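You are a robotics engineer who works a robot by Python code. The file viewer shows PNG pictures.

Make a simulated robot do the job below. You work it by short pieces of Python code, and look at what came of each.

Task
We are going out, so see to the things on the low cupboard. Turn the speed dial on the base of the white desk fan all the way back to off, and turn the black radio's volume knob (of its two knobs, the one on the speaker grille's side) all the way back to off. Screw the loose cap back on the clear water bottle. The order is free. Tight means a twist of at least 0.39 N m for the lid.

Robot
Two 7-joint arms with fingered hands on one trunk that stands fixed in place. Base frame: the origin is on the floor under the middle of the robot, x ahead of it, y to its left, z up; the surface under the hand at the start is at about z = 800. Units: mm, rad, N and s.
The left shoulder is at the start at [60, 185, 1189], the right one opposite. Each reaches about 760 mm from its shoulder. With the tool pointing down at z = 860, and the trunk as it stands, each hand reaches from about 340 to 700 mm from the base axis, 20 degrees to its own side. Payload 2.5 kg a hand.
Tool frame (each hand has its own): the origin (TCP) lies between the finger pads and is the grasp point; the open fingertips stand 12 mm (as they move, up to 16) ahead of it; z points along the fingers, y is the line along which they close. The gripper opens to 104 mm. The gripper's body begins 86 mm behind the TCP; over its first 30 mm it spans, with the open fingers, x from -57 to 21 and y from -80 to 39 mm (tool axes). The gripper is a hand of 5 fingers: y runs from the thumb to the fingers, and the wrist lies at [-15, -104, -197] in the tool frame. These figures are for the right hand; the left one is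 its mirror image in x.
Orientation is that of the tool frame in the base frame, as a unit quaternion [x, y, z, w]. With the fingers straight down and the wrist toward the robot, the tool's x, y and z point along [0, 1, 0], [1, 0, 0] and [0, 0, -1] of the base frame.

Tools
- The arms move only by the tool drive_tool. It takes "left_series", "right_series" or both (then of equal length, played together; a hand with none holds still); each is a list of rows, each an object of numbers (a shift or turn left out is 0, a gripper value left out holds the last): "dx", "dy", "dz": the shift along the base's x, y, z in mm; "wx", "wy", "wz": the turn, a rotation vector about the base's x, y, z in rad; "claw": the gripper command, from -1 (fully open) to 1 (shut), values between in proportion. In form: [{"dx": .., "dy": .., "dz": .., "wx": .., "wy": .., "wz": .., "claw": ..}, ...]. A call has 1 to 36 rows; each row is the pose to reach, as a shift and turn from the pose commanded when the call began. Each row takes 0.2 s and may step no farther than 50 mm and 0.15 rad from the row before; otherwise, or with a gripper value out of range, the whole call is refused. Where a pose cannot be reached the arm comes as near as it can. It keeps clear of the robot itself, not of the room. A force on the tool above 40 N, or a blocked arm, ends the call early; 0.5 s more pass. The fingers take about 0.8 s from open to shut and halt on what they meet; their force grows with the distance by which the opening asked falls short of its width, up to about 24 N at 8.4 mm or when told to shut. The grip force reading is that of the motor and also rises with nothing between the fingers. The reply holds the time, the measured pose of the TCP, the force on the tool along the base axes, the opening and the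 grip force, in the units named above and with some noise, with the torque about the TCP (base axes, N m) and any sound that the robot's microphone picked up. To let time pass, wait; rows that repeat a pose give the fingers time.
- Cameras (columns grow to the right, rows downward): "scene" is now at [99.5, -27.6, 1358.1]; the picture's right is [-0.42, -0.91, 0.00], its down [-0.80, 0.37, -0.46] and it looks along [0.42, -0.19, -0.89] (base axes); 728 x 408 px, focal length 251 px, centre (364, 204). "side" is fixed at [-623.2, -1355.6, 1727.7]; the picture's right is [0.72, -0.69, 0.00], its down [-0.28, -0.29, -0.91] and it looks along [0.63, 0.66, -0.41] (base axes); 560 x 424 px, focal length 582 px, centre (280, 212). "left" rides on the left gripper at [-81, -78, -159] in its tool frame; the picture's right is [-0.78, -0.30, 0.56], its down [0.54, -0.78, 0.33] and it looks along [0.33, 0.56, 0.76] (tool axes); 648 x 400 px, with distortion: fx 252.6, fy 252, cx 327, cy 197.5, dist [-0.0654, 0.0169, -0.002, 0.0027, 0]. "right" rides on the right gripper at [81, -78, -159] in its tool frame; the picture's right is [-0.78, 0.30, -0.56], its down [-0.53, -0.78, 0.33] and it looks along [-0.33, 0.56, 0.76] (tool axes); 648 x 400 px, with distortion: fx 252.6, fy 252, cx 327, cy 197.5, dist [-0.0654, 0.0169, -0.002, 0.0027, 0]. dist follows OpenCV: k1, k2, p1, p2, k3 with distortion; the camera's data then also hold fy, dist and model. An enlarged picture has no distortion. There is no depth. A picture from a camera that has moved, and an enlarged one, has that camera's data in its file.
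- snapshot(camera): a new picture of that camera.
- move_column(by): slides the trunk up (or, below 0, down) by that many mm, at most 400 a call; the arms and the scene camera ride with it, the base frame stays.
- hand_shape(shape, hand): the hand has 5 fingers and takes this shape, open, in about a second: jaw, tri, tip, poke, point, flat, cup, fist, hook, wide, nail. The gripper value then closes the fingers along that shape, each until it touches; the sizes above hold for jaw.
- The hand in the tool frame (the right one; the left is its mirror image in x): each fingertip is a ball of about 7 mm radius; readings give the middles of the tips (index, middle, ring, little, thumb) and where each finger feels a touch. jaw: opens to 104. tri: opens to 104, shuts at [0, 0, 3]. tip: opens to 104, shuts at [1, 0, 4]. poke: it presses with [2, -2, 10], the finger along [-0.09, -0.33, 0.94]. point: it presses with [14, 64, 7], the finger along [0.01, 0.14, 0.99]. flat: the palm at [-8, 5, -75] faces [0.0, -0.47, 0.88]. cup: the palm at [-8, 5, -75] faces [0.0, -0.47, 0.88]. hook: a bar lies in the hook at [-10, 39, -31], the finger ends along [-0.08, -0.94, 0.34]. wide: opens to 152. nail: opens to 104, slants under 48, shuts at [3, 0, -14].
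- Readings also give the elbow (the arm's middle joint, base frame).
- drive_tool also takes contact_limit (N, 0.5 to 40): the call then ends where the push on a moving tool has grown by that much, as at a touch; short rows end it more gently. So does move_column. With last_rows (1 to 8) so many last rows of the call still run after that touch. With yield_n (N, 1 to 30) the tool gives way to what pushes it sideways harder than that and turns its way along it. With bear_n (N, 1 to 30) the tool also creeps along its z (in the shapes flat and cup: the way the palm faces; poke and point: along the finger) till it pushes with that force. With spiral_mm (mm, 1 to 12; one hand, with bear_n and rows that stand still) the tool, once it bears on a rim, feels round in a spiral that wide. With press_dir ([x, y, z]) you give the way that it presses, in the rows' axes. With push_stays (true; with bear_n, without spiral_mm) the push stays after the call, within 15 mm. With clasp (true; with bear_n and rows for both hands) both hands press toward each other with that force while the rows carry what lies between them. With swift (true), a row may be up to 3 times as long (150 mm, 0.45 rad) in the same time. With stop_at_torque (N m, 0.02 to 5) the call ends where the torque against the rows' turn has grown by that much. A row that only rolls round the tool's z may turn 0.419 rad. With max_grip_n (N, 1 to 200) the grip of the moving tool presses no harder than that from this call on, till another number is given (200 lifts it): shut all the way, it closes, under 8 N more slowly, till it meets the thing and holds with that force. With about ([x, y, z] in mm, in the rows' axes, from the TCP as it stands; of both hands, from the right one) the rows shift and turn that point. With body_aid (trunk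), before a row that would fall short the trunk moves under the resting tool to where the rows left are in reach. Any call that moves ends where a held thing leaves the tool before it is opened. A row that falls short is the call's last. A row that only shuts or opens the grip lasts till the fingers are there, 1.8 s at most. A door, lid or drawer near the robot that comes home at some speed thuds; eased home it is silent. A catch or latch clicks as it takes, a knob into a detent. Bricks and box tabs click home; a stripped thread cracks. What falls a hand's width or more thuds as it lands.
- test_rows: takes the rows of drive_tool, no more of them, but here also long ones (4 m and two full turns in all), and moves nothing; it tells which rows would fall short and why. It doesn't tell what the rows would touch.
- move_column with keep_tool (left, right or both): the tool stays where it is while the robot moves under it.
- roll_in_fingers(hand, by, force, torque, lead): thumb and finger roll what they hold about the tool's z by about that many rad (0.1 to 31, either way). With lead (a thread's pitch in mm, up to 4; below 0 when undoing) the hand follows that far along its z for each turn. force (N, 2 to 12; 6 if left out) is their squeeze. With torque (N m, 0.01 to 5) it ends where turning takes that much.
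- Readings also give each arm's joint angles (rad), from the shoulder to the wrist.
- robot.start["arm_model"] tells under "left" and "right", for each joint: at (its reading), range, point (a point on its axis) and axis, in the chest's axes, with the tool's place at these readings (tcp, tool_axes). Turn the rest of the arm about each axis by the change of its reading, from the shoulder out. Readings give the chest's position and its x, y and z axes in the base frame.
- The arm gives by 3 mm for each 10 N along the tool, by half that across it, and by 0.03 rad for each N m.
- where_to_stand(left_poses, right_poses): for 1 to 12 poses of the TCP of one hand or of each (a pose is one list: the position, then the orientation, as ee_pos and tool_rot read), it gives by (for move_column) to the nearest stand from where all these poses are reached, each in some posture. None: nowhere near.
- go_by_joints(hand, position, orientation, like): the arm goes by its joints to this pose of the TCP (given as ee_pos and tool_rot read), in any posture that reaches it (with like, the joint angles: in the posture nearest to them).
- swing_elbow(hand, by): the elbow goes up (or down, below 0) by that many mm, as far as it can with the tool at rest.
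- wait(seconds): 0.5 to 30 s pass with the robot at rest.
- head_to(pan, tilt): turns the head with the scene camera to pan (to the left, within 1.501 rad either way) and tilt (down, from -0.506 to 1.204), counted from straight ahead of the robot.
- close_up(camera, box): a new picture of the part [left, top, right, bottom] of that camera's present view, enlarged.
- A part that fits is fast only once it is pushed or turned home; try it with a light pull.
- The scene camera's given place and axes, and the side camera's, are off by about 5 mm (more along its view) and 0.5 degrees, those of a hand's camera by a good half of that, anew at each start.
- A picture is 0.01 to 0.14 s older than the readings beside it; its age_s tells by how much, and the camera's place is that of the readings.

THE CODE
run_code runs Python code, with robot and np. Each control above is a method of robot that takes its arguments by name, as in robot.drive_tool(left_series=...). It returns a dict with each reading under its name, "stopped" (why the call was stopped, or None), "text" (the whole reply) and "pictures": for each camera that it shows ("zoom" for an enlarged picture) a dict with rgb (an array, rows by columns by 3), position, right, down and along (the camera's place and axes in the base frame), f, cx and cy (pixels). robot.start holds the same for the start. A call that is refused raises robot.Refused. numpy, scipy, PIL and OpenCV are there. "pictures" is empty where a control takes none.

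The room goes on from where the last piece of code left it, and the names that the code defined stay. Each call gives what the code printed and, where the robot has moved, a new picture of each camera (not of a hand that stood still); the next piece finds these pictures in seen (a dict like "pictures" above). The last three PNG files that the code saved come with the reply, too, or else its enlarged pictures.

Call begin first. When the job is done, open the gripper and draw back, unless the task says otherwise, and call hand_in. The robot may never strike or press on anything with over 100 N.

Request:
begin()

```text
The code runs in /workdir/runs/start0.
time_s: 0.0
left_ee_pos: [530.0, -23.1, 1314.7]
left_tool_rot: [0.707, 0.707, -0.001, -0.001]
left_force: [-0.2, 0.1, 0.4]
left_moment: [0.01, 0.02, -0.01]
left_grip_width: 103.6
left_grasp_force: 0.1
left_shape: jaw
left_fingertips: [[-6.8, 57.9, 2.9], [11.1, 59.0, 3.9], [28.1, 59.2, 0.2], [43.2, 57.0, -18.6], [0.1, -58.4, 2.1]]
left_joint angles: [2.248, -0.147, -1.388, 0.471, -1.716, 1.679, -2.529]
left_elbow: [263.2, 127.2, 1355.7]
right_ee_pos: [299.9, -437.9, 1201.8]
right_tool_rot: [0.707, 0.707, 0.0, 0.0]
right_force: [1.0, 0.3, 0.1]
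right_moment: [0.02, 0.01, -0.03]
right_grip_width: 103.7
right_grasp_force: 0.1
right_shape: jaw
right_fingertips: [[5.7, 58.1, 2.2], [-11.7, 59.4, 4.2], [-27.5, 59.0, -0.5], [-43.2, 56.8, -18.9], [-0.2, -59.0, 1.5]]
right_joint angles: [0.052, 1.431, 1.019, 1.775, 1.538, -2.007, 0.094]
right_elbow: [70.9, -452.6, 1167.8]
trunk travel left (down, up): [-584.0, 356.0]
chest position: [-1.1, -0.2, 1189.0]
chest axes: [[1.0, -0.0002, 0.0], [0.0002, 1.0, 0.0], [0.0, 0.0, 1.0]]
head pan, tilt: [-0.433, 1.087]
at 0 s; pictures: scene, right, left, side
```

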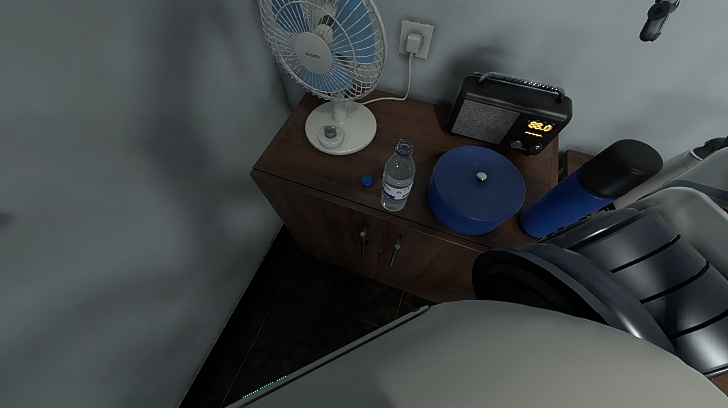

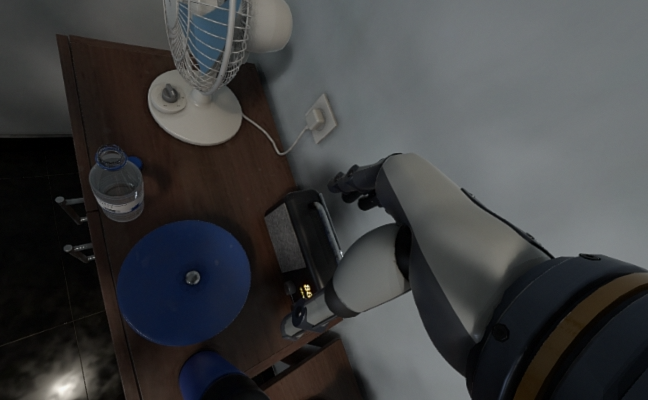

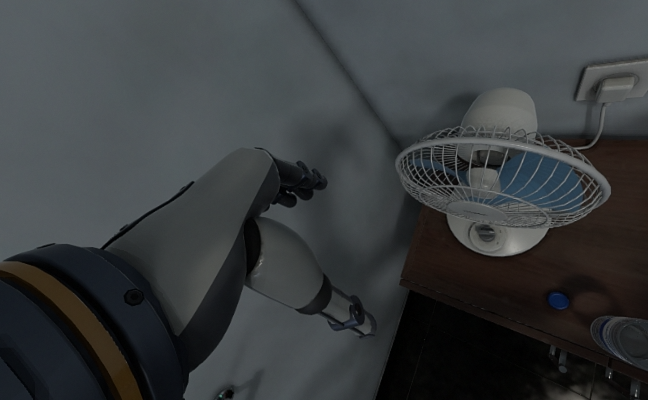

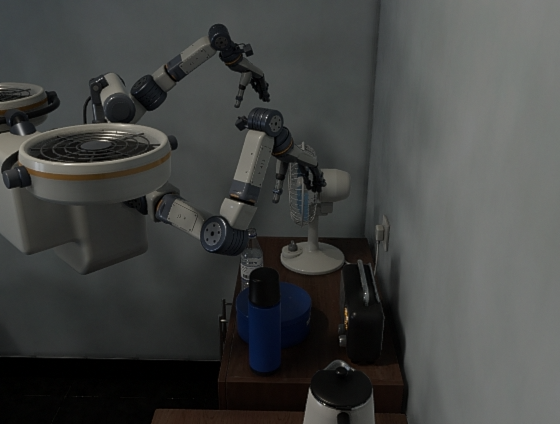

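```python
print(robot.start.keys())
for k,v in robot.start['pictures'].items():
    print(k,{a:(b if a!='rgb' else b.shape) for a,b in v.items()})
print(robot.start['arm_model'])
from PIL import Image
def sv(p,name):
    Image.fromarray(np.asarray(p['rgb']).astype(np.uint8)).save(name)
r=robot.close_up(camera='scene',box=[280,80,440,220]); z1=r['pictures']['zoom']; sv(z1,'a.png')
print({a:(b if a!='rgb' else b.shape) for a,b in z1.items()})
r=robot.close_up(camera='scene',box=[430,60,590,180]); z2=r['pictures']['zoom']; sv(z2,'b.png')
r=robot.close_up(camera='side',box=[200,200,400,390]); z3=r['pictures']['zoom']; sv(z3,'c.png')
```

```text
dict_keys(['stopped', 'text', 'time_s', 'left_ee_pos', 'left_tool_rot', 'left_force', 'left_moment', 'left_grip_width', 'left_grasp_force', 'left_shape', 'left_fingertips', 'left_joint angles', 'left_elbow', 'right_ee_pos', 'right_tool_rot', 'right_force', 'right_moment', 'right_grip_width', 'right_grasp_force', 'right_shape', 'right_fingertips', 'right_joint angles', 'right_elbow', 'trunk travel left (down, up)', 'chest position', 'chest axes', 'head pan, tilt', 'pictures', 'arm_model'])
scene {'position': array([  99.5,  -27.6, 1358.1]), 'right': array([-0.4198, -0.9076,  0.    ]), 'down': array([-0.8039,  0.3718, -0.4643]), 'along': array([ 0.4214, -0.1949, -0.8857]), 'f': 250.8, 'cx': 364.0, 'cy': 204.0, 'age_s': 0.046, 'rgb': (408, 728, 3)}
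right {'position': array([ 221.7, -356.8, 1361.1]), 'right': array([ 0.2965, -0.777 ,  0.5553]), 'down': array([-0.7769, -0.5343, -0.3329]), 'along': array([ 0.5554, -0.3327, -0.7621]), 'f': 252.6, 'cx': 327.0, 'cy': 197.5, 'fy': 252.0, 'dist': array([-0.0654,  0.0169, -0.002 ,  0.0027,  0.    ]), 'model': 'radial', 'age_s': 0.018, 'rgb': (400, 648, 3)}
left {'position': array([ 453.4, -102.8, 1474.9]), 'right': array([-0.2959, -0.7766, -0.5562]), 'down': array([-0.7771,  0.5343, -0.3326]), 'along': array([ 0.5555,  0.3338, -0.7616]), 'f': 252.6, 'cx': 327.0, 'cy': 197.5, 'fy': 252.0, 'dist': array([-0.0654,  0.0169, -0.002 ,  0.0027,  0.    ]), 'model': 'radial', 'age_s': 0.022, 'rgb': (400, 648, 3)}
side {'position': array([ -623.2, -1355.6,  1727.7]), 'right': array([ 0.7235, -0.6903,  0.    ]), 'down': array([-0.28  , -0.2935, -0.914 ]), 'along': array([ 0.631 ,  0.6613, -0.4056]), 'f': 582.5, 'cx': 280.0, 'cy': 212.0, 'age_s': 0.1, 'rgb': (424, 560, 3)}
{'left': {'at': [2.24851, -0.14696, -1.38841, 0.47141, -1.71514, 1.67936, -2.52828], 'range': [[-1.15192, 2.96706], [-0.40143, 2.56563], [-2.56563, 2.56563], [0.03491, 2.51327], [-2.86234, 2.86234], [-2.00713, 2.00713], [-3.00197, 3.00197]], 'point': [[60.0, 126.2, 0.0], [60.0, 185.0, 0.0], [122.4, 173.1, 50.2], [263.5, 126.0, 168.5], [323.2, 94.4, 221.1], [426.4, -6.8, 322.9], [459.5, -6.8, 279.0]], 'axis': [[0.0, -1.0, 0.0], [-0.627, 0.0, 0.779], [-0.7706, 0.1464, -0.6203], [0.5959, -0.1794, -0.7827], [-0.584, 0.5722, -0.5758], [0.4598, 0.8177, 0.3464], [-0.6019, 0.0001, 0.7986]], 'slides': [False, False, False, False, False, False, False], 'tcp': [530.9, -21.8, 125.7], 'tool_axes': [[0.0001, 1.0, 0.0], [1.0, -0.0001, 0.0001], [0.0001, 0.0, -1.0]]}, 'right': {'at': [0.05288, 1.43134, 1.01997, 1.77517, 1.53729, -2.00643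, 0.09407], 'range': [[-1.15192, 2.96706], [-0.40143, 2.56563], [-2.56563, 2.56563], [0.03491, 2.51327], [-2.86234, 2.86234], [-2.00713, 2.00713], [-3.00197, 3.00197]], 'point': [[60.0, -126.2, 0.0], [60.0, -185.0, 0.0], [60.6, -265.2, -11.3], [71.6, -454.8, -20.1], [112.5, -467.6, 54.0], [195.0, -452.5, 209.6], [228.1, -452.5, 165.7]], 'axis': [[0.0, -1.0, 0.0], [-0.9986, 0.0, -0.0528], [0.0073, -0.9903, -0.1389], [-0.8782, -0.0728, 0.4726], [0.4667, 0.085, 0.8803], [0.0748, -0.9956, 0.0565], [0.6019, -0.0001, -0.7985]], 'slides': [False, False, False, False, False, False, False], 'tcp': [299.5, -437.5, 12.4], 'tool_axes': [[0.0002, 1.0, 0.0001], [1.0, -0.0002, 0.0002], [0.0002, 0.0001, -1.0]]}}
{'position': array([  99.5,  -27.5, 1358.1]), 'right': array([-0.4196, -0.9077,  0.    ]), 'down': array([-0.8039,  0.3716, -0.4643]), 'along': array([ 0.4214, -0.1948, -0.8857]), 'f': 730.8, 'cx': 375.7, 'cy': 361.4, 'age_s': 0.033, 'rgb': (408, 728, 3)}
at 3 s; pictures: a.png, b.png, c.png
```

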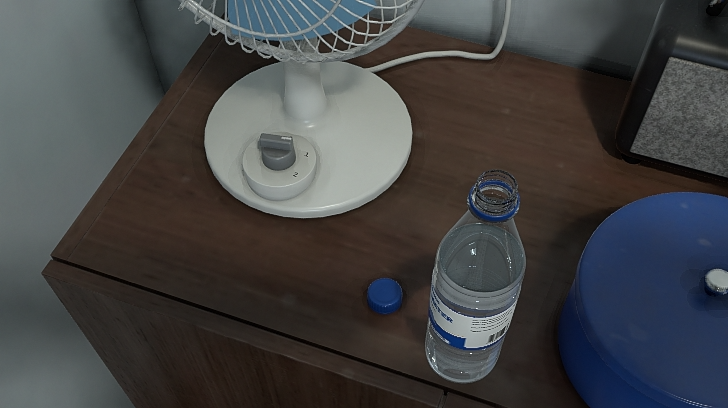

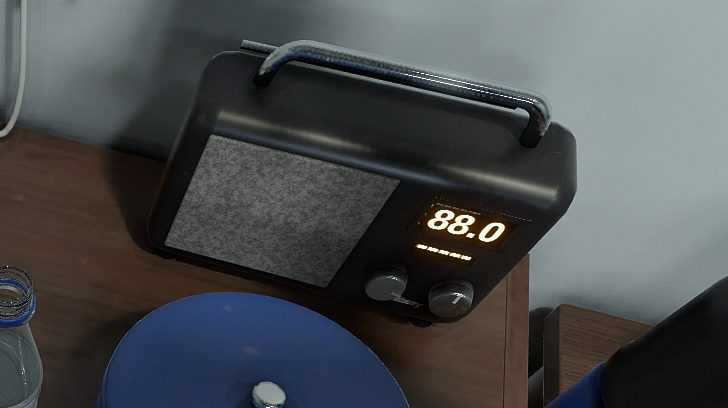

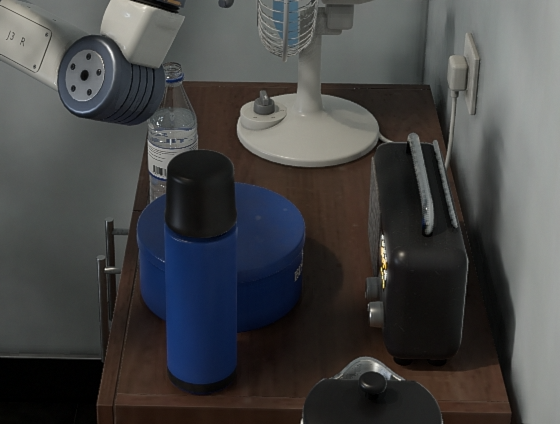

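```python
r=robot.close_up(camera='scene',box=[305,112,355,152]); zf=r['pictures']['zoom']; sv(zf,'a.png')
r=robot.close_up(camera='scene',box=[500,125,560,165]); zr=r['pictures']['zoom']; sv(zr,'b.png')
r=robot.close_up(camera='right',box=[135,60,225,130]); zf2=r['pictures']['zoom']; sv(zf2,'c.png')
for z in (zf,zr,zf2): print({a:(b if a!='rgb' else b.shape) for a,b in z.items()})
```

```text
{'position': array([  99.6,  -27.5, 1358.1]), 'right': array([-0.4196, -0.9077,  0.    ]), 'down': array([-0.8039,  0.3716, -0.4643]), 'along': array([ 0.4214, -0.1948, -0.8857]), 'f': 2557.8, 'cx': 710.8, 'cy': 938.4, 'age_s': 0.036, 'rgb': (408, 728, 3)}
{'position': array([  99.5,  -27.5, 1358.1]), 'right': array([-0.4196, -0.9077,  0.    ]), 'down': array([-0.8039,  0.3716, -0.4643]), 'along': array([ 0.4214, -0.1948, -0.8857]), 'f': 2557.8, 'cx': -1329.2, 'cy': 805.8, 'age_s': 0.045, 'rgb': (408, 728, 3)}
{'position': array([ 221.8, -356.8, 1361.1]), 'right': array([ 0.2967, -0.7769,  0.5553]), 'down': array([-0.7768, -0.5345, -0.3329]), 'along': array([ 0.5554, -0.3326, -0.7622]), 'f': 1323.7, 'cx': 1127.2, 'cy': 757.5, 'age_s': 0.028, 'rgb': (398, 648, 3)}
at 6 s; pictures: a.png, b.png, c.png
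```

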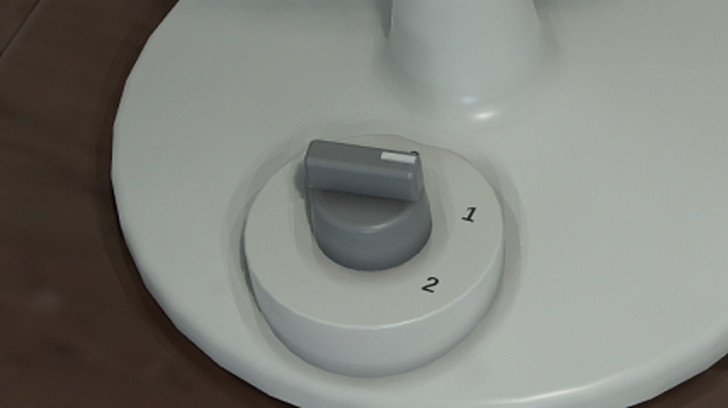

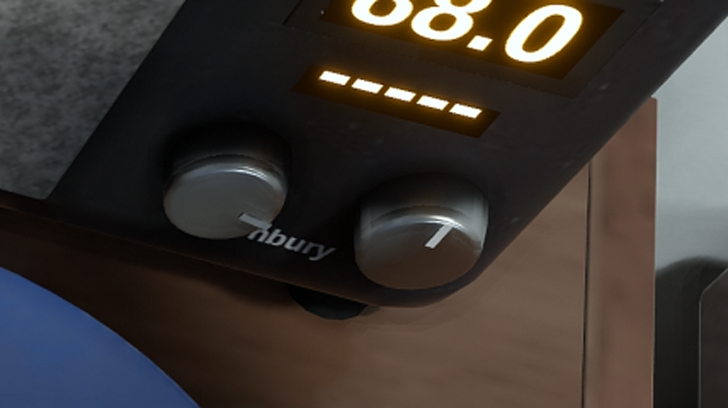

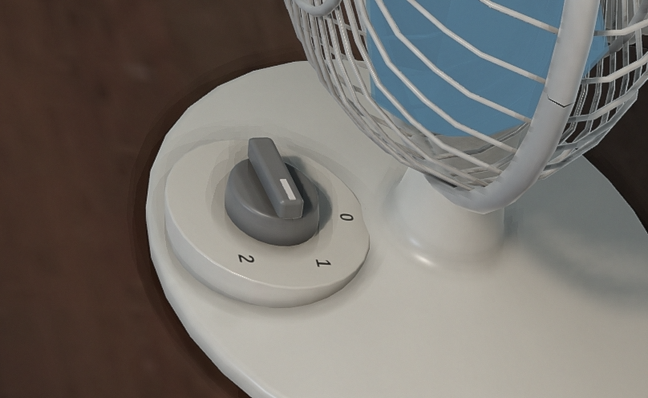

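```python
import cv2
from scipy.spatial.transform import Rotation as Rot
def ray(p,u,v):
    if 'dist' in p and p.get('dist') is not None:
        K=np.array([[p['f'],0,p['cx']],[0,p.get('fy',p['f']),p['cy']],[0,0,1.]])
        x,y=cv2.undistortPoints(np.array([[[u,v]]],float),K,np.array(p['dist'],float)).ravel()
    else:
        x=(u-p['cx'])/p['f']; y=(v-p['cy'])/p.get('fy',p['f'])
    d=x*np.array(p['right'])+y*np.array(p['down'])+np.array(p['along'])
    return np.array(p['position'],float), d/np.linalg.norm(d)
def tri(*obs):
    A=np.zeros((3,3));b=np.zeros(3);rs=[]
    for p,u,v in obs:
        o,d=ray(p,u,v);M=np.eye(3)-np.outer(d,d);A+=M;b+=M@o;rs.append((o,d))
    X=np.linalg.solve(A,b)
    return X.round(1),[round(float(np.linalg.norm(np.cross(X-o,d))),1) for o,d in rs]
def onz(p,u,v,z):
    o,d=ray(p,u,v);return (o+d*(z-o[2])/d[2]).round(1)
def onplane(p,u,v,P,n):
    o,d=ray(p,u,v);return (o+d*np.dot(np.array(P)-o,n)/np.dot(d,n)).round(1)
def proj(p,X):
    X=np.array(X,float)-np.array(p['position'])
    x=X@np.array(p['right']);y=X@np.array(p['down']);z=X@np.array(p['along'])
    x/=z;y/=z
    if p.get('dist') is not None:
        k1,k2,p1,p2,k3=p['dist'];r2=x*x+y*y;g=1+k1*r2+k2*r2*r2+k3*r2**3
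        x,y=x*g+2*p1*x*y+p2*(r2+2*x*x),y*g+p1*(r2+2*y*y)+2*p2*x*y
    return np.array([p['cx']+p['f']*x,p['cy']+p.get('fy',p['f'])*y]).round(1)
def zoom(cam,box,name=None):
    z=robot.close_up(camera=cam,box=[int(round(b)) for b in box])['pictures']['zoom']
    if name: sv(z,name)
    return z
def zoomat(cam,X,half,name=None):
    p=robot.snapshot(camera=cam)['pictures'][cam]
    u,v=proj(p,X);H,W=p['rgb'].shape[:2]
    hw=half*W/H
    u=min(max(u,hw),W-hw);v=min(max(v,half),H-half)
    return zoom(cam,[u-hw,v-half,u+hw,v+half],name)
S0=robot.start['pictures']
print('dial',tri((zf,362,153),(zf2,274,171)))
print('dial mark',tri((zf,399,157),(zf2,288,189)))
print('dial base 1',tri((zf,470,214),(zf2,323,264)))
print('dial base 2',tri((zf,430,285),(zf2,246,259)))
print('cap',tri((z1,384,292),(S0['left'],559,299)))
print('bottle top',tri((z1,496,186),(S0['right'],111,155),(z3,173,68)))
print('potknob',tri((z1,717,279),(S0['right'],193,277)))
print('volknob',tri((zr,224,203),(z3,367,288)))
print('tuneknob',tri((zr,420,252),(z3,370,314)))
print('corner',tri((z1,51,258),(S0['right'],67,36),(S0['left'],403,280)))
print('flask top',tri((S0['scene'],640,157),(z3,200,162)))
za=zoom('left',[430,180,648,380],'a.png')
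zb=zoom('right',[60,120,200,240],'b.png')
zc=zoom('right',[230,170,390,370],'c.png')
```

```text
dial (array([ 582.6, -150.4,  864.4]), [0.8, 0.8])
dial mark (array([ 578.2, -158.5,  864.5]), [1.6, 1.6])
dial base 1 (array([ 577.2, -175.6,  837.1]), [1.5, 1.5])
dial base 2 (array([ 558.9, -156.5,  836.6]), [1.5, 1.5])
cap (array([ 425.8, -188.3,  800.6]), [1.6, 1.6])
bottle top (array([ 346.2, -223. , 1009.4]), [0.9, 0.8, 1.3])
potknob (array([ 274.9, -389.5,  900.8]), [2.0, 2.0])
volknob (array([ 332.1, -568.7,  856. ]), [2.3, 2.3])
tuneknob (array([ 298.7, -602.6,  855.6]), [1.8, 1.8])
corner (array([588.4,  76.3, 802.7]), [1.8, 1.2, 1.7])
flask top (array([ 143.1, -496.5, 1064.3]), [3.6, 3.6])
at 8 s; pictures: a.png, b.png, c.png
```

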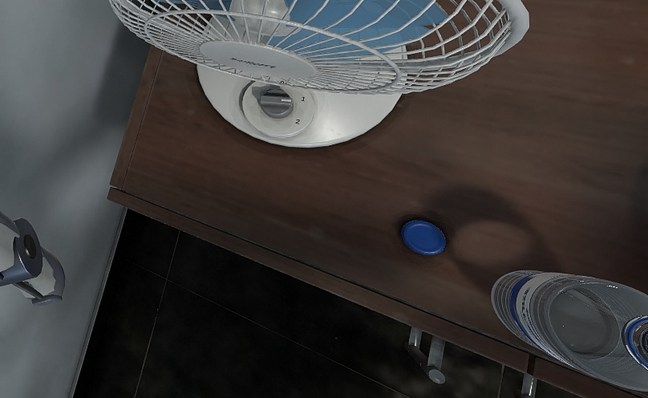

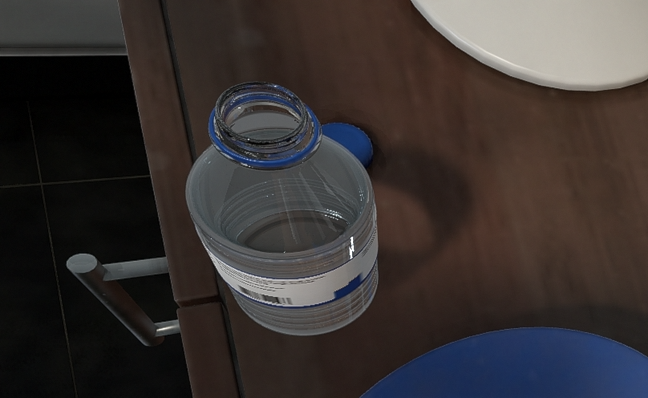

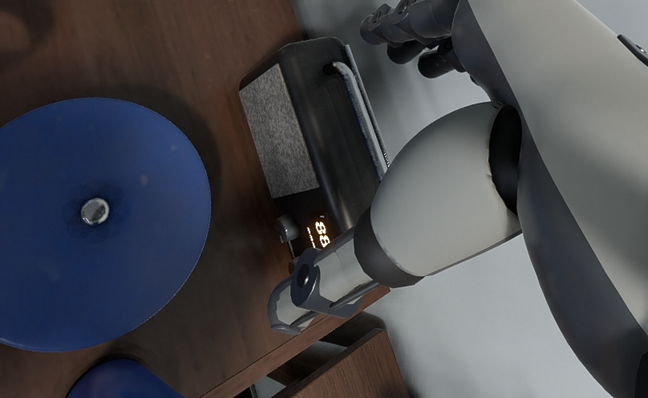

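```python
sc=S0['scene']
print('cap',tri((z1,384,292),(za,424,236)))
print('cap onz',[onz(z1,384,292,z) for z in (800,810,815)],[onz(za,424,236,z) for z in (800,810,815)])
print('corner',tri((z1,51,258),(za,110,187)))
print('front edge',onz(z1,51,258,800),onz(z1,445,391,800),onz(za,110,187,800),onz(za,532,354,800), onz(zb,218,297,800))
print('door gap',tri((z1,445,391),(za,532,354),(zb,218,297)))
print('bottle top',tri((z1,496,186),(zb,261,111)))
print('bottle bottom',onz(z1,461,356,800))
print('dial',tri((zf,362,153),(zf2,274,171),(za,277,101)))
print('volknob',tri((zr,224,203),(z3,367,288),(zc,281,231)))
print('grille corners',tri((z2,211,135),(zc,278,64)),tri((z2,164,245),(zc,239,92)),tri((z2,326,288),(zc,274,198)),tri((z2,400,180),(zc,319,187)))
print('pot',tri((z1,717,279),(zc,94,211)))
for uv in [(95,98),(210,200),(150,321),(30,351)]: print(onz(zc,*uv,885))
print('back corner',onz(z2,529,255,800),onz(z2,528,400,800),onz(z1,600,68,800),onz(z1,420,27,800))
print('fan hub',tri((sc,313,54),(za,258,61)))
print('flask base',onz(z3,202,378,800),onz(sc,540,222,800))
# ortho view
def ortho(p,z,name,x0=0,x1=900,y0=-900,y1=200,s=0.9):
    xs=np.arange(x1,x0,-1/s);ys=np.arange(y1,y0,-1/s)
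    Y,X=np.meshgrid(ys,xs);P=np.stack([X,Y,np.full_like(X,z)],-1)-np.array(p['position'])
    x=P@np.array(p['right']);y=P@np.array(p['down']);zz=P@np.array(p['along']);x/=zz;y/=zz
    if p.get('dist') is not None:
        k1,k2,p1,p2,k3=p['dist'];r2=x*x+y*y;g=1+k1*r2+k2*r2*r2+k3*r2**3
        x,y=x*g+2*p1*x*y+p2*(r2+2*x*x),y*g+p1*(r2+2*y*y)+2*p2*x*y
    u=(p['cx']+p['f']*x).astype(np.float32);v=(p['cy']+p.get('fy',p['f'])*y).astype(np.float32)
    im=cv2.remap(np.asarray(p['rgb']).astype(np.uint8),u,v,cv2.INTER_CUBIC)
    if name: Image.fromarray(im).save(name)
    return im
ortho(sc,800,'a.png');
zs=zoom('side',[230,110,400,290],'b.png')
zs2=zoom('scene',[240,0,420,160],'c.png')
```

```text
cap (array([ 424.6, -186.9,  802.8]), [0.8, 0.8])
cap onz [array([ 426.4, -186.9,  800. ]), array([ 420.6, -184.1,  810. ]), array([ 417.6, -182.6,  815. ])] [array([ 424.3, -188. ,  800. ]), array([ 424.8, -186.7,  810. ]), array([ 425. , -186.1,  815. ])]
corner (array([594.7,  80.1, 795.6]), [0.6, 0.6])
front edge [590.6  78.6 800. ] [ 314.9 -191.5  800. ] [593.9  79.6 800. ] [ 320.9 -195.2  800. ] [ 319.6 -193.1  800. ]
door gap (array([ 319.1, -193.7,  795. ]), [2.2, 2.4, 2.3])
bottle top (array([ 345.4, -221.6, 1011.2]), [1.4, 1.4])
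bottle bottom [ 338.8 -219.5  800. ]
dial (array([ 584.5, -150.6,  862.8]), [1.1, 1.2, 1.1])
volknob (array([ 333.9, -567.6,  855.3]), [3.5, 1.6, 2.4])
grille corners (array([ 459. , -462.4,  937. ]), [2.2, 2.2]) (array([ 459.5, -462.3,  827.6]), [2.8, 2.8]) (array([ 368.6, -556.9,  824.5]), [3.6, 3.6]) (array([ 367.2, -553.5,  937.1]), [2.6, 2.6])
pot (array([ 273.9, -388.7,  901.9]), [1.5, 1.5])
[ 360.6 -338.1  885. ]
[ 325.9 -474.2  885. ]
[ 219.5 -474.1  885. ]
[ 176.6 -403.7  885. ]
back corner [ 333.1 -764.7  800. ] [ 220.2 -652.3  800. ] [ 590.6 -524.4  800. ] [ 732.7 -375.6  800. ]
fan hub (array([ 574.3, -140.6, 1065.7]), [1.1, 1.1])
flask base [ 139.9 -503.   800. ] [ 141.5 -516.5  800. ]
at 10 s; pictures: a.png, b.png, c.png
```

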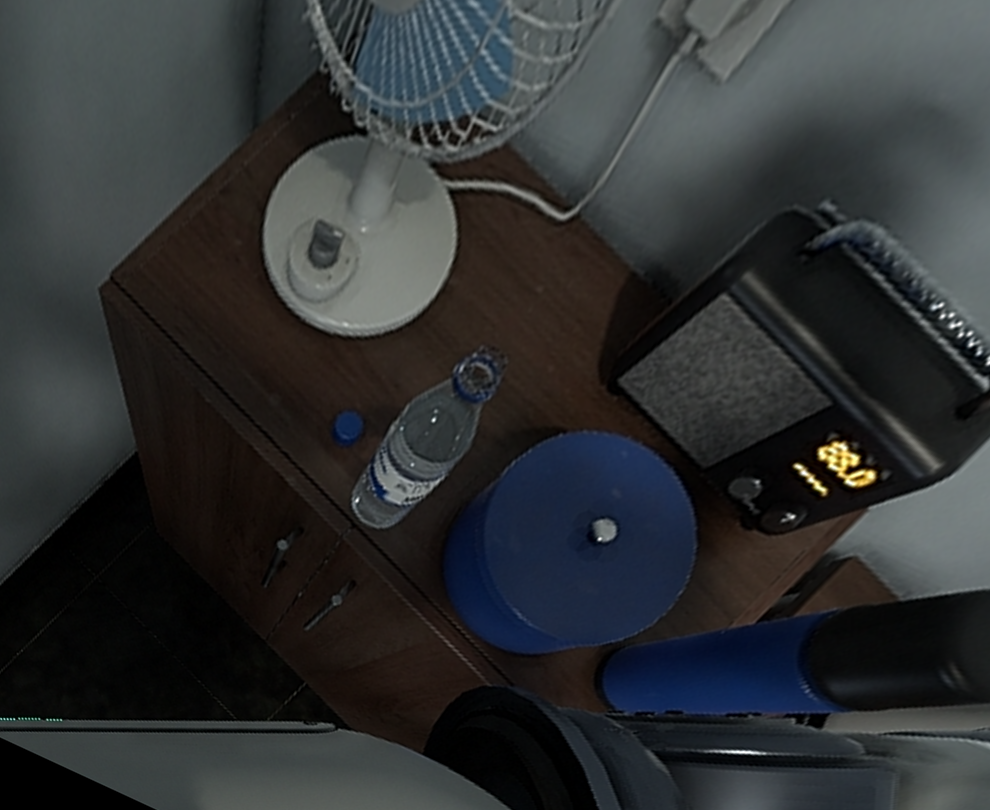

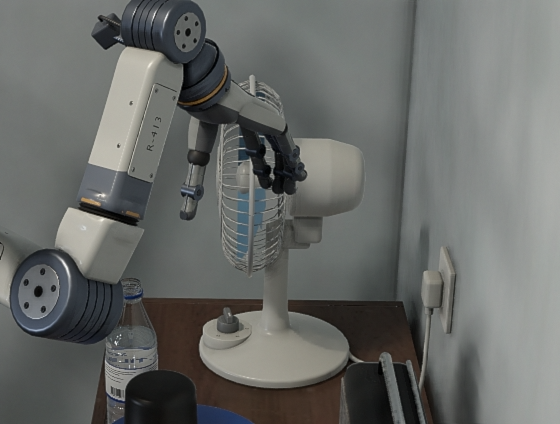

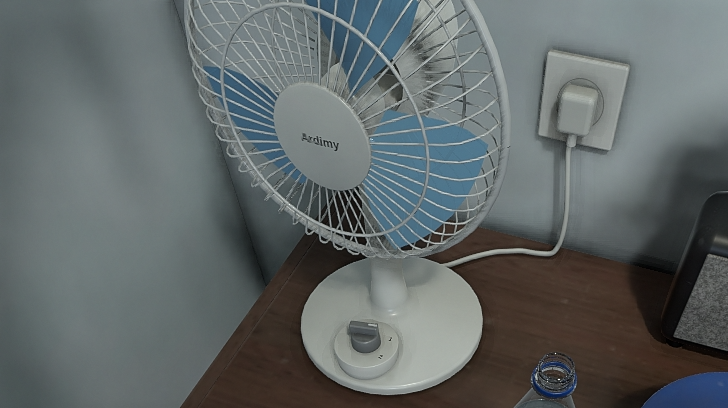

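```python
N=np.array([1,-1,0])/2**.5; T=np.array([1,1,0])/2**.5; Z=np.array([0,0,1.])
def nt(X): X=np.array(X,float); return np.array([X@N,X@T,X[2]]).round(1)
def W(n,t,z): return n*N+t*T+z*Z
print('left wall floor',nt(onz(sc,283,226,0)),nt(onz(sc,182,404,0)))
print('socket',nt(tri((sc,414,44),(S0['right'],315,119),(S0['left'],617,88))[0]))
robot.head_to(pan=-1.2,tilt=0.8); h1=robot.snapshot(camera='scene')['pictures']['scene']; sv(h1,'a.png')
robot.head_to(pan=0.5,tilt=0.6); h2=robot.snapshot(camera='scene')['pictures']['scene']; sv(h2,'b.png')
robot.head_to(pan=-0.5,tilt=0.6); h3=robot.snapshot(camera='scene')['pictures']['scene']; sv(h3,'c.png')
print(h1['position'],h2['position'],h3['position'])
```

```text
left wall floor [458.5 690.7   0. ] [-426.4  697.1    0. ]
socket [779.1 165.9 969.3]
[  70.2  -77.6 1379.8] [ 120.2   43.6 1397. ] [ 120.2  -43.7 1397. ]
at 19 s; pictures: scene, side, a.png, b.png, c.png
```

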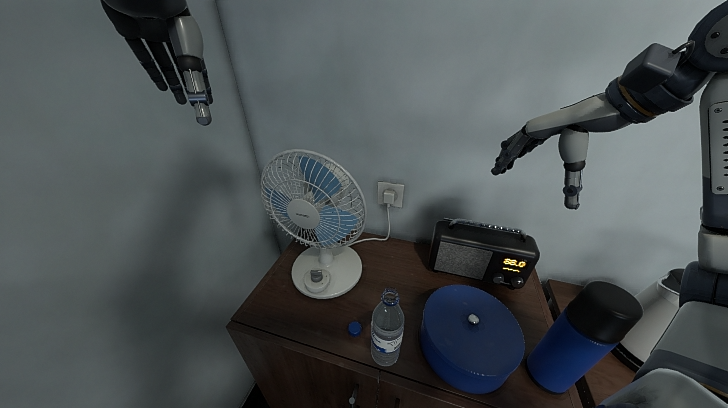

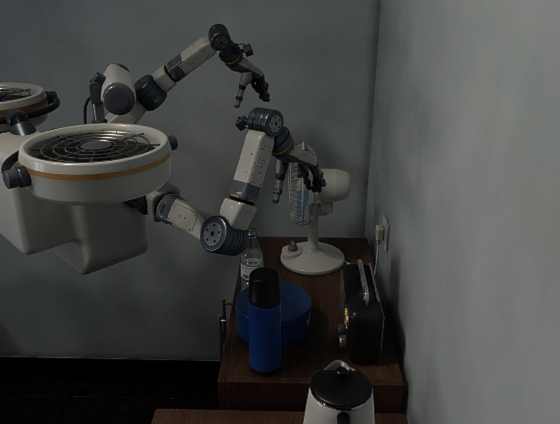

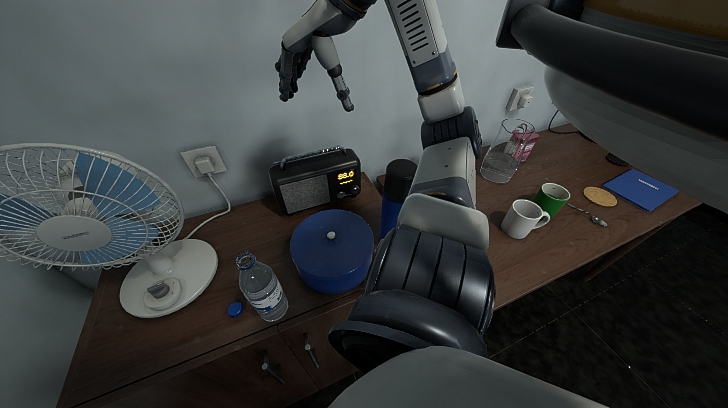

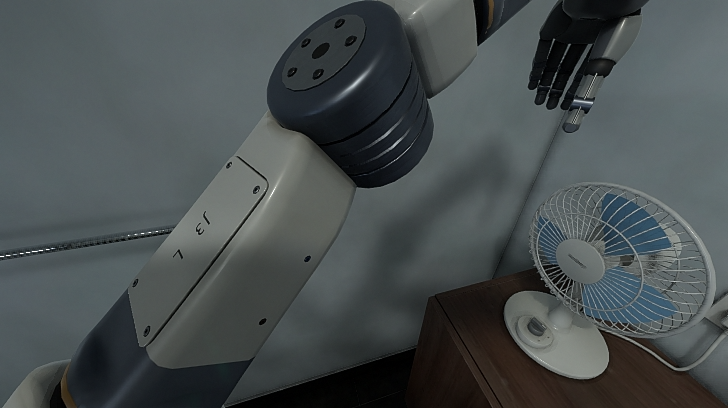

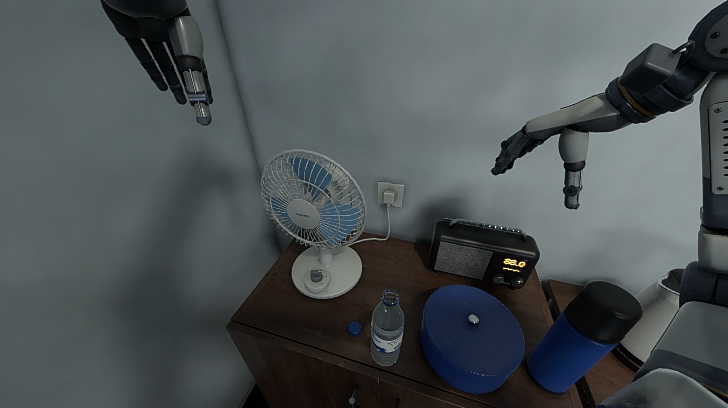

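```python
r=robot.hand_shape(shape='tip',hand='right'); print(r['text'])
a=zoom('scene',[450,40,728,240]);
r=robot.drive_tool(right_series=[{'claw':0.45}]*2); print(r['text'])
b=zoom('scene',[450,40,728,240]); c=zoom('side',[220,100,360,220])
Image.fromarray(np.vstack([a['rgb'],b['rgb']]).astype(np.uint8)).save('a.png'); sv(c,'b.png')
```

```text
time_s: 21.6
left_ee_pos: [530.0, -23.0, 1314.7]
left_tool_rot: [0.707, 0.707, -0.001, -0.001]
left_force: [0.2, -1.1, 0.1]
left_moment: [0.04, 0.02, -0.02]
left_grip_width: 103.6
left_grasp_force: 0.0
left_shape: jaw
left_fingertips: [[-6.8, 57.9, 2.9], [11.1, 59.0, 3.9], [28.1, 59.2, 0.2], [43.2, 57.0, -18.6], [0.1, -58.4, 2.1]]
left_joint angles: [2.248, -0.147, -1.388, 0.471, -1.716, 1.679, -2.529]
left_elbow: [263.2, 127.2, 1355.7]
right_ee_pos: [299.9, -437.8, 1201.8]
right_tool_rot: [0.707, 0.707, 0.0, 0.0]
right_force: [0.0, -0.2, 0.8]
right_moment: [-0.01, 0.01, 0.02]
right_grip_width: 97.4
right_grasp_force: 0.0
right_shape: tip
right_fingertips: [[-0.1, 57.8, 1.3], [-8.9, -3.8, -41.8], [-24.0, -7.8, -50.2], [-36.9, -8.3, -55.0], [-0.2, -59.0, 1.5]]
right_joint angles: [0.052, 1.431, 1.019, 1.775, 1.538, -2.007, 0.094]
right_elbow: [71.4, -455.2, 1169.6]
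trunk travel left (down, up): [-584.0, 356.0]
chest position: [-1.1, -0.2, 1189.0]
chest axes: [[1.0, 0.0, 0.0], [0.0, 1.0, 0.0], [0.0, 0.0, 1.0]]
head pan, tilt: [-0.499, 0.602]
time_s: 23.8
left_ee_pos: [530.0, -23.0, 1314.7]
left_tool_rot: [0.707, 0.707, -0.001, -0.001]
left_force: [-0.5, 0.1, 0.6]
left_mean force: [0.11, -0.12, 0.09]
left_moment: [0.01, 0.02, -0.02]
left_grip_width: 103.6
left_grasp_force: 0.1
left_shape: jaw
left_fingertips: [[-6.8, 57.9, 2.9], [11.1, 59.0, 3.9], [28.1, 59.2, 0.2], [43.2, 57.0, -18.6], [0.1, -58.4, 2.1]]
left_joint angles: [2.248, -0.147, -1.388, 0.471, -1.716, 1.679, -2.529]
left_elbow: [263.2, 127.2, 1355.7]
right_ee_pos: [300.0, -437.8, 1201.7]
right_tool_rot: [0.707, 0.707, 0.0, 0.0]
right_force: [0.5, 0.3, 0.3]
right_mean force: [-0.11, 0.16, 0.17]
right_moment: [-0.04, 0.0, 0.0]
right_grip_width: 28.6
right_grasp_force: 0.0
right_shape: tip
right_fingertips: [[0.0, 21.6, 3.7], [-8.8, -3.1, -47.1], [-24.7, -7.3, -54.9], [-35.5, -8.7, -61.5], [0.4, -21.6, 3.3]]
right_joint angles: [0.052, 1.431, 1.019, 1.775, 1.538, -2.007, 0.094]
right_elbow: [71.4, -455.2, 1169.6]
right joints allow a turn about the tool's z of: [0.349, -1.396]
trunk travel left (down, up): [-584.0, 356.0]
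chest position: [-1.1, -0.2, 1189.0]
chest axes: [[1.0, 0.0, 0.0], [0.0, 1.0, 0.0], [0.0, 0.0, 1.0]]
head pan, tilt: [-0.499, 0.602]
at 24 s; pictures: scene, right, side, a.png, b.png
```

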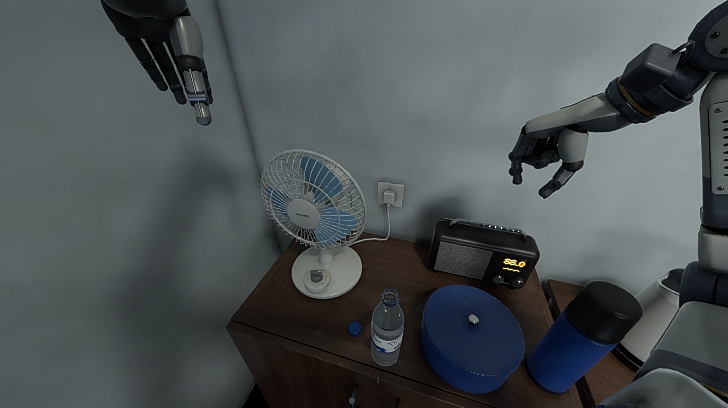

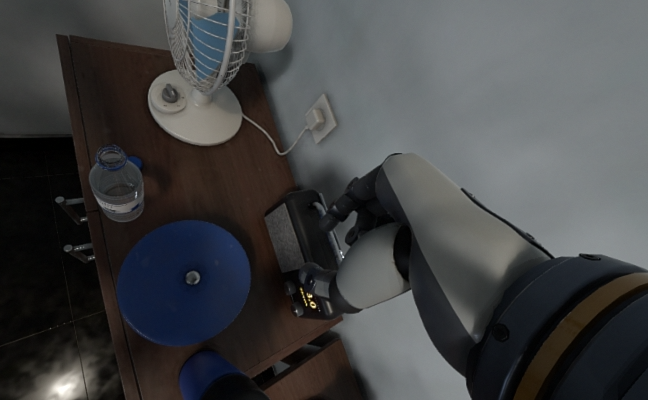

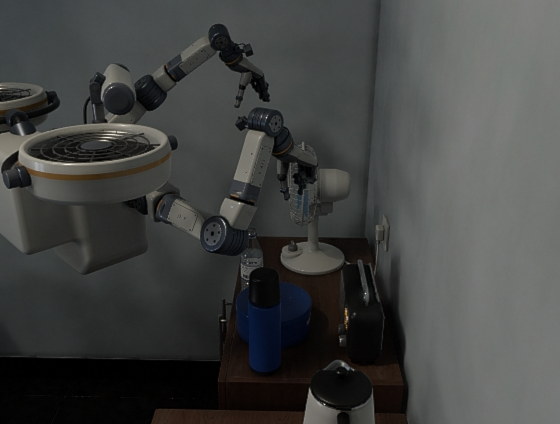

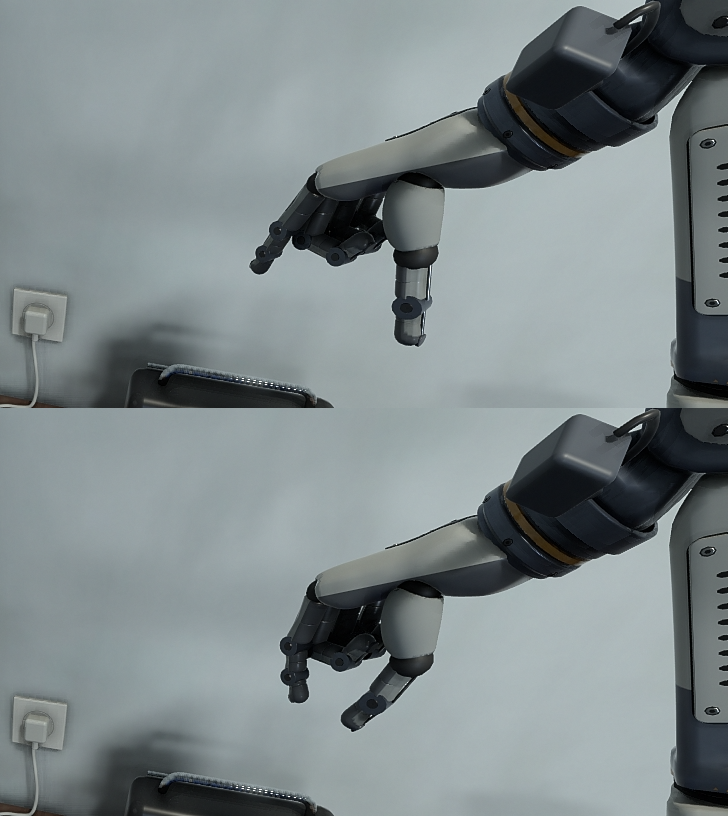

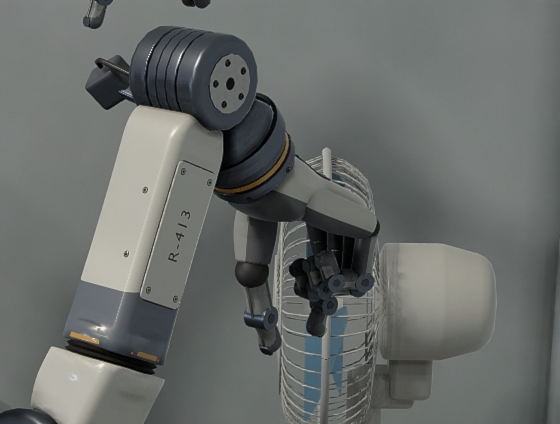

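```python
AM=robot.start['arm_model']
def rotm(a,th): return Rot.from_rotvec(np.array(a)/np.linalg.norm(a)*th).as_matrix()
def fk(side,q,chest):
    m=AM[side];R=np.eye(3);t=np.zeros(3);pts=[];axs=[]
    for i in range(7):
        p=np.array(m['point'][i]);a=np.array(m['axis'][i])
        pts.append(R@p+t+chest);axs.append(R@a)
        Ri=rotm(a,q[i]-m['at'][i]);t=t+R@(p-Ri@p);R=R@Ri
    return R@np.array(m['tcp'])+t+chest,R@np.array(m['tool_axes']).T,np.array(pts),np.array(axs)
def hand_spheres(side,op=30,shape='tip'):
    h=op/2+7;S=[]
    def seg(a,b,r,n,tag):
        for s in np.linspace(0,1,n): S.append((*(np.array(a)*(1-s)+np.array(b)*s),r,tag))
    seg([-15,-86,-173],[-15,-66,-146],40,3,0)
    for x in (4,-17,-40):
        seg([-15+(x+15)*.5,-50,-126],[x,22,-76],17,7,1)
    seg([3,-42,-95],[2,-45,-62],19,3,2)
    mid=[0,-(h*0.55+27),-22]
    seg([2,-46,-48],mid,11,3,3);seg(mid,[0,-h,3],8,4,4)
    im=[4,h*0.55+20,-28]
    seg([6,26,-66],im,10,4,3);seg(im,[0 if shape=='tip' else 6,h,3.5],8,4,4)
    for x,dz in ((-12,0),(-29,-4),(-46,-12)):
        if shape=='tip':
            seg([x,26,-66+dz/2],[x,28,-32+dz],10,4,3);seg([x,28,-32+dz],[x+4,-4,-46+dz],9,4,3)
        else:
            seg([x,26,-66+dz/2],[x,im[1],-28+dz],10,4,3);seg([x,im[1],-28+dz],[x+2,h,3+dz*1.4],8,4,4)
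    S.append((85,-86,-170,27,5));S.append((50,-95,-180,18,5))
    S=np.array(S,float)
    if side=='left': S[:,0]*=-1
    return S
def arm_spheres(side,q,chest,op=30,shape='tip'):
    p,R,pts,axs=fk(side,q,chest)
    H=hand_spheres(side,op,shape);H[:,:3]=H[:,:3]@R.T+p
    S=[]
    for s in np.linspace(0.2,1,6): S.append((*(pts[1]*(1-s)+pts[3]*s),48,8))
    for s in (-22,22): S.append((*(pts[3]+axs[3]*s),55,8))
    for s in np.linspace(0.1,0.9,7): S.append((*(pts[3]*(1-s)+pts[5]*s),43,7))
    for s in (-20,20): S.append((*(pts[5]+axs[5]*s),45,6))
    return np.vstack([H,np.array(S)])
def overlay(p,S,name=None):
    im=np.asarray(p['rgb']).astype(np.uint8).copy()
    for s in S:
        d=(s[:3]-p['position'])@p['along']
        if d<30: continue
        u,v=proj(p,s[:3])
        if abs(u)>3000 or abs(v)>3000: continue
        cv2.circle(im,(int(u),int(v)),int(s[3]*p['f']/d),(255,60,60),1)
    if name: Image.fromarray(im).save(name)
    return im
ch=np.array(r['chest position'])
print(fk('right',r['right_joint angles'],ch)[:2])
SS=arm_spheres('right',r['right_joint angles'],ch,28.6)
overlay(b,SS,'a.png');overlay(c,SS,'b.png');overlay(seen['side'],SS,'c.png')
```

```text
(array([ 298.32897215, -437.57423663, 1200.81341288]), array([[-5.19814579e-04,  9.99997304e-01, -2.28095467e-03],
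       [ 9.99999546e-01,  5.21724265e-04,  8.27989979e-04],
       [ 8.29137697e-04, -2.28050319e-03, -9.99997081e-01]]))
at 24 s; pictures: a.png, b.png, c.png
```

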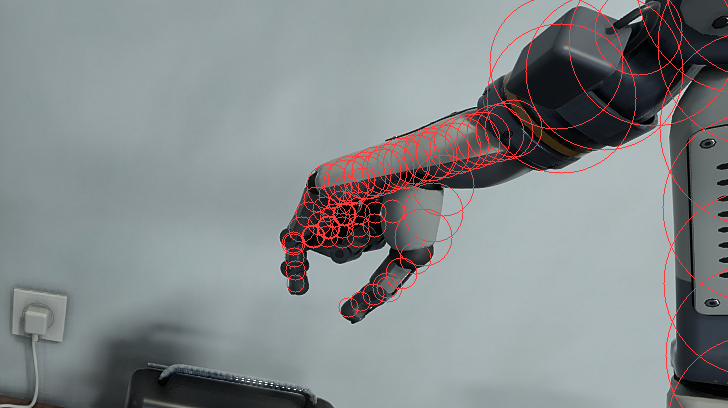

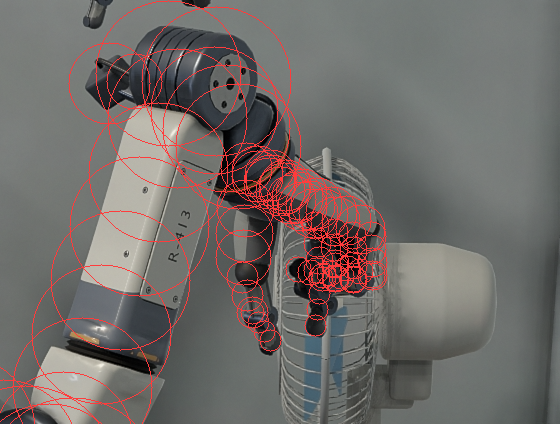

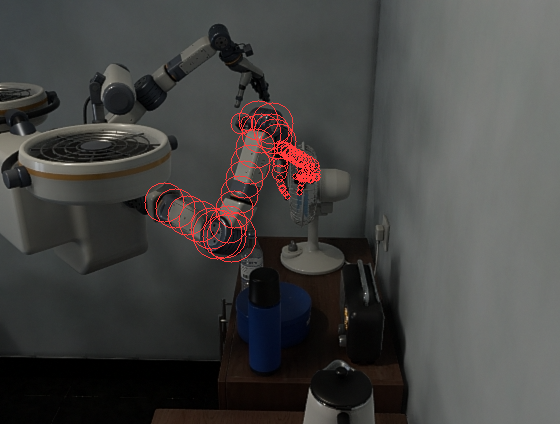

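```python
TOP=797
SC=dict(
 pot=('cyl',469,-81,100,TOP,882), potknob=('cyl',469,-81,11,880,904),
 flask=('cyl',454,-254,38,TOP,1066),
 bottle=('cyl',401,87,33,TOP,950), neck=('cyl',401,87,16,950,1011),
 fanbase=('cyl',580,307,92,TOP,818), fanring=('cyl',519,307,30,TOP,837), dial=('cyl',519,307,13,837,864),
 stem=('cyl',590,307,20,TOP,1050),
 cap=('cyl',433,168,15,TOP,810),
 radio=('box',652,745,-250,10,TOP,960),
 top=('box',345,778,-305,474,0,TOP),
 cage=('cyln',505,590,307,1066,140),
)
def wire(o):
    L=[];th=np.linspace(0,2*np.pi,37)
    if o[0]=='cyl':
        for z in o[4:6]: L.append([W(o[1]+o[3]*np.cos(a),o[2]+o[3]*np.sin(a),z) for a in th])
    elif o[0]=='cyln':
        for n in o[1:3]: L.append([W(n,o[3]+o[5]*np.cos(a),o[4]+o[5]*np.sin(a)) for a in th])
    else:
        for z in o[5:7]:
            c=[W(o[1],o[3],z),W(o[2],o[3],z),W(o[2],o[4],z),W(o[1],o[4],z),W(o[1],o[3],z)]
            L.append([c[i]*(1-s)+c[i+1]*s for i in range(4) for s in np.linspace(0,1,8)])
    return L
def drawscene(p,name,keys=None,sc_=2):
    im=cv2.resize(np.asarray(p['rgb']).astype(np.uint8),None,fx=sc_,fy=sc_,interpolation=cv2.INTER_CUBIC)
    im=(255*(im/255.)**0.7).astype(np.uint8)
    for k,o in SC.items():
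        if keys and k not in keys: continue
        for l in wire(o):
            if min((np.array(x)-p['position'])@p['along'] for x in l)<20: continue
            P=np.array([(proj(p,x)+.0)*sc_ for x in l]).astype(np.int32)
            cv2.polylines(im,[P],False,(255,60,60),1)
    if name: Image.fromarray(im).save(name)
    return im
za=zoom('scene',[240,140,690,400]); zb=zoom('side',[190,130,420,400]); zc=zoom('right',[40,20,400,400])
drawscene(za,'a.png');drawscene(zb,'b.png');drawscene(zc,'c.png')
```

```text
at 26 s; pictures: a.png, b.png, c.png
```

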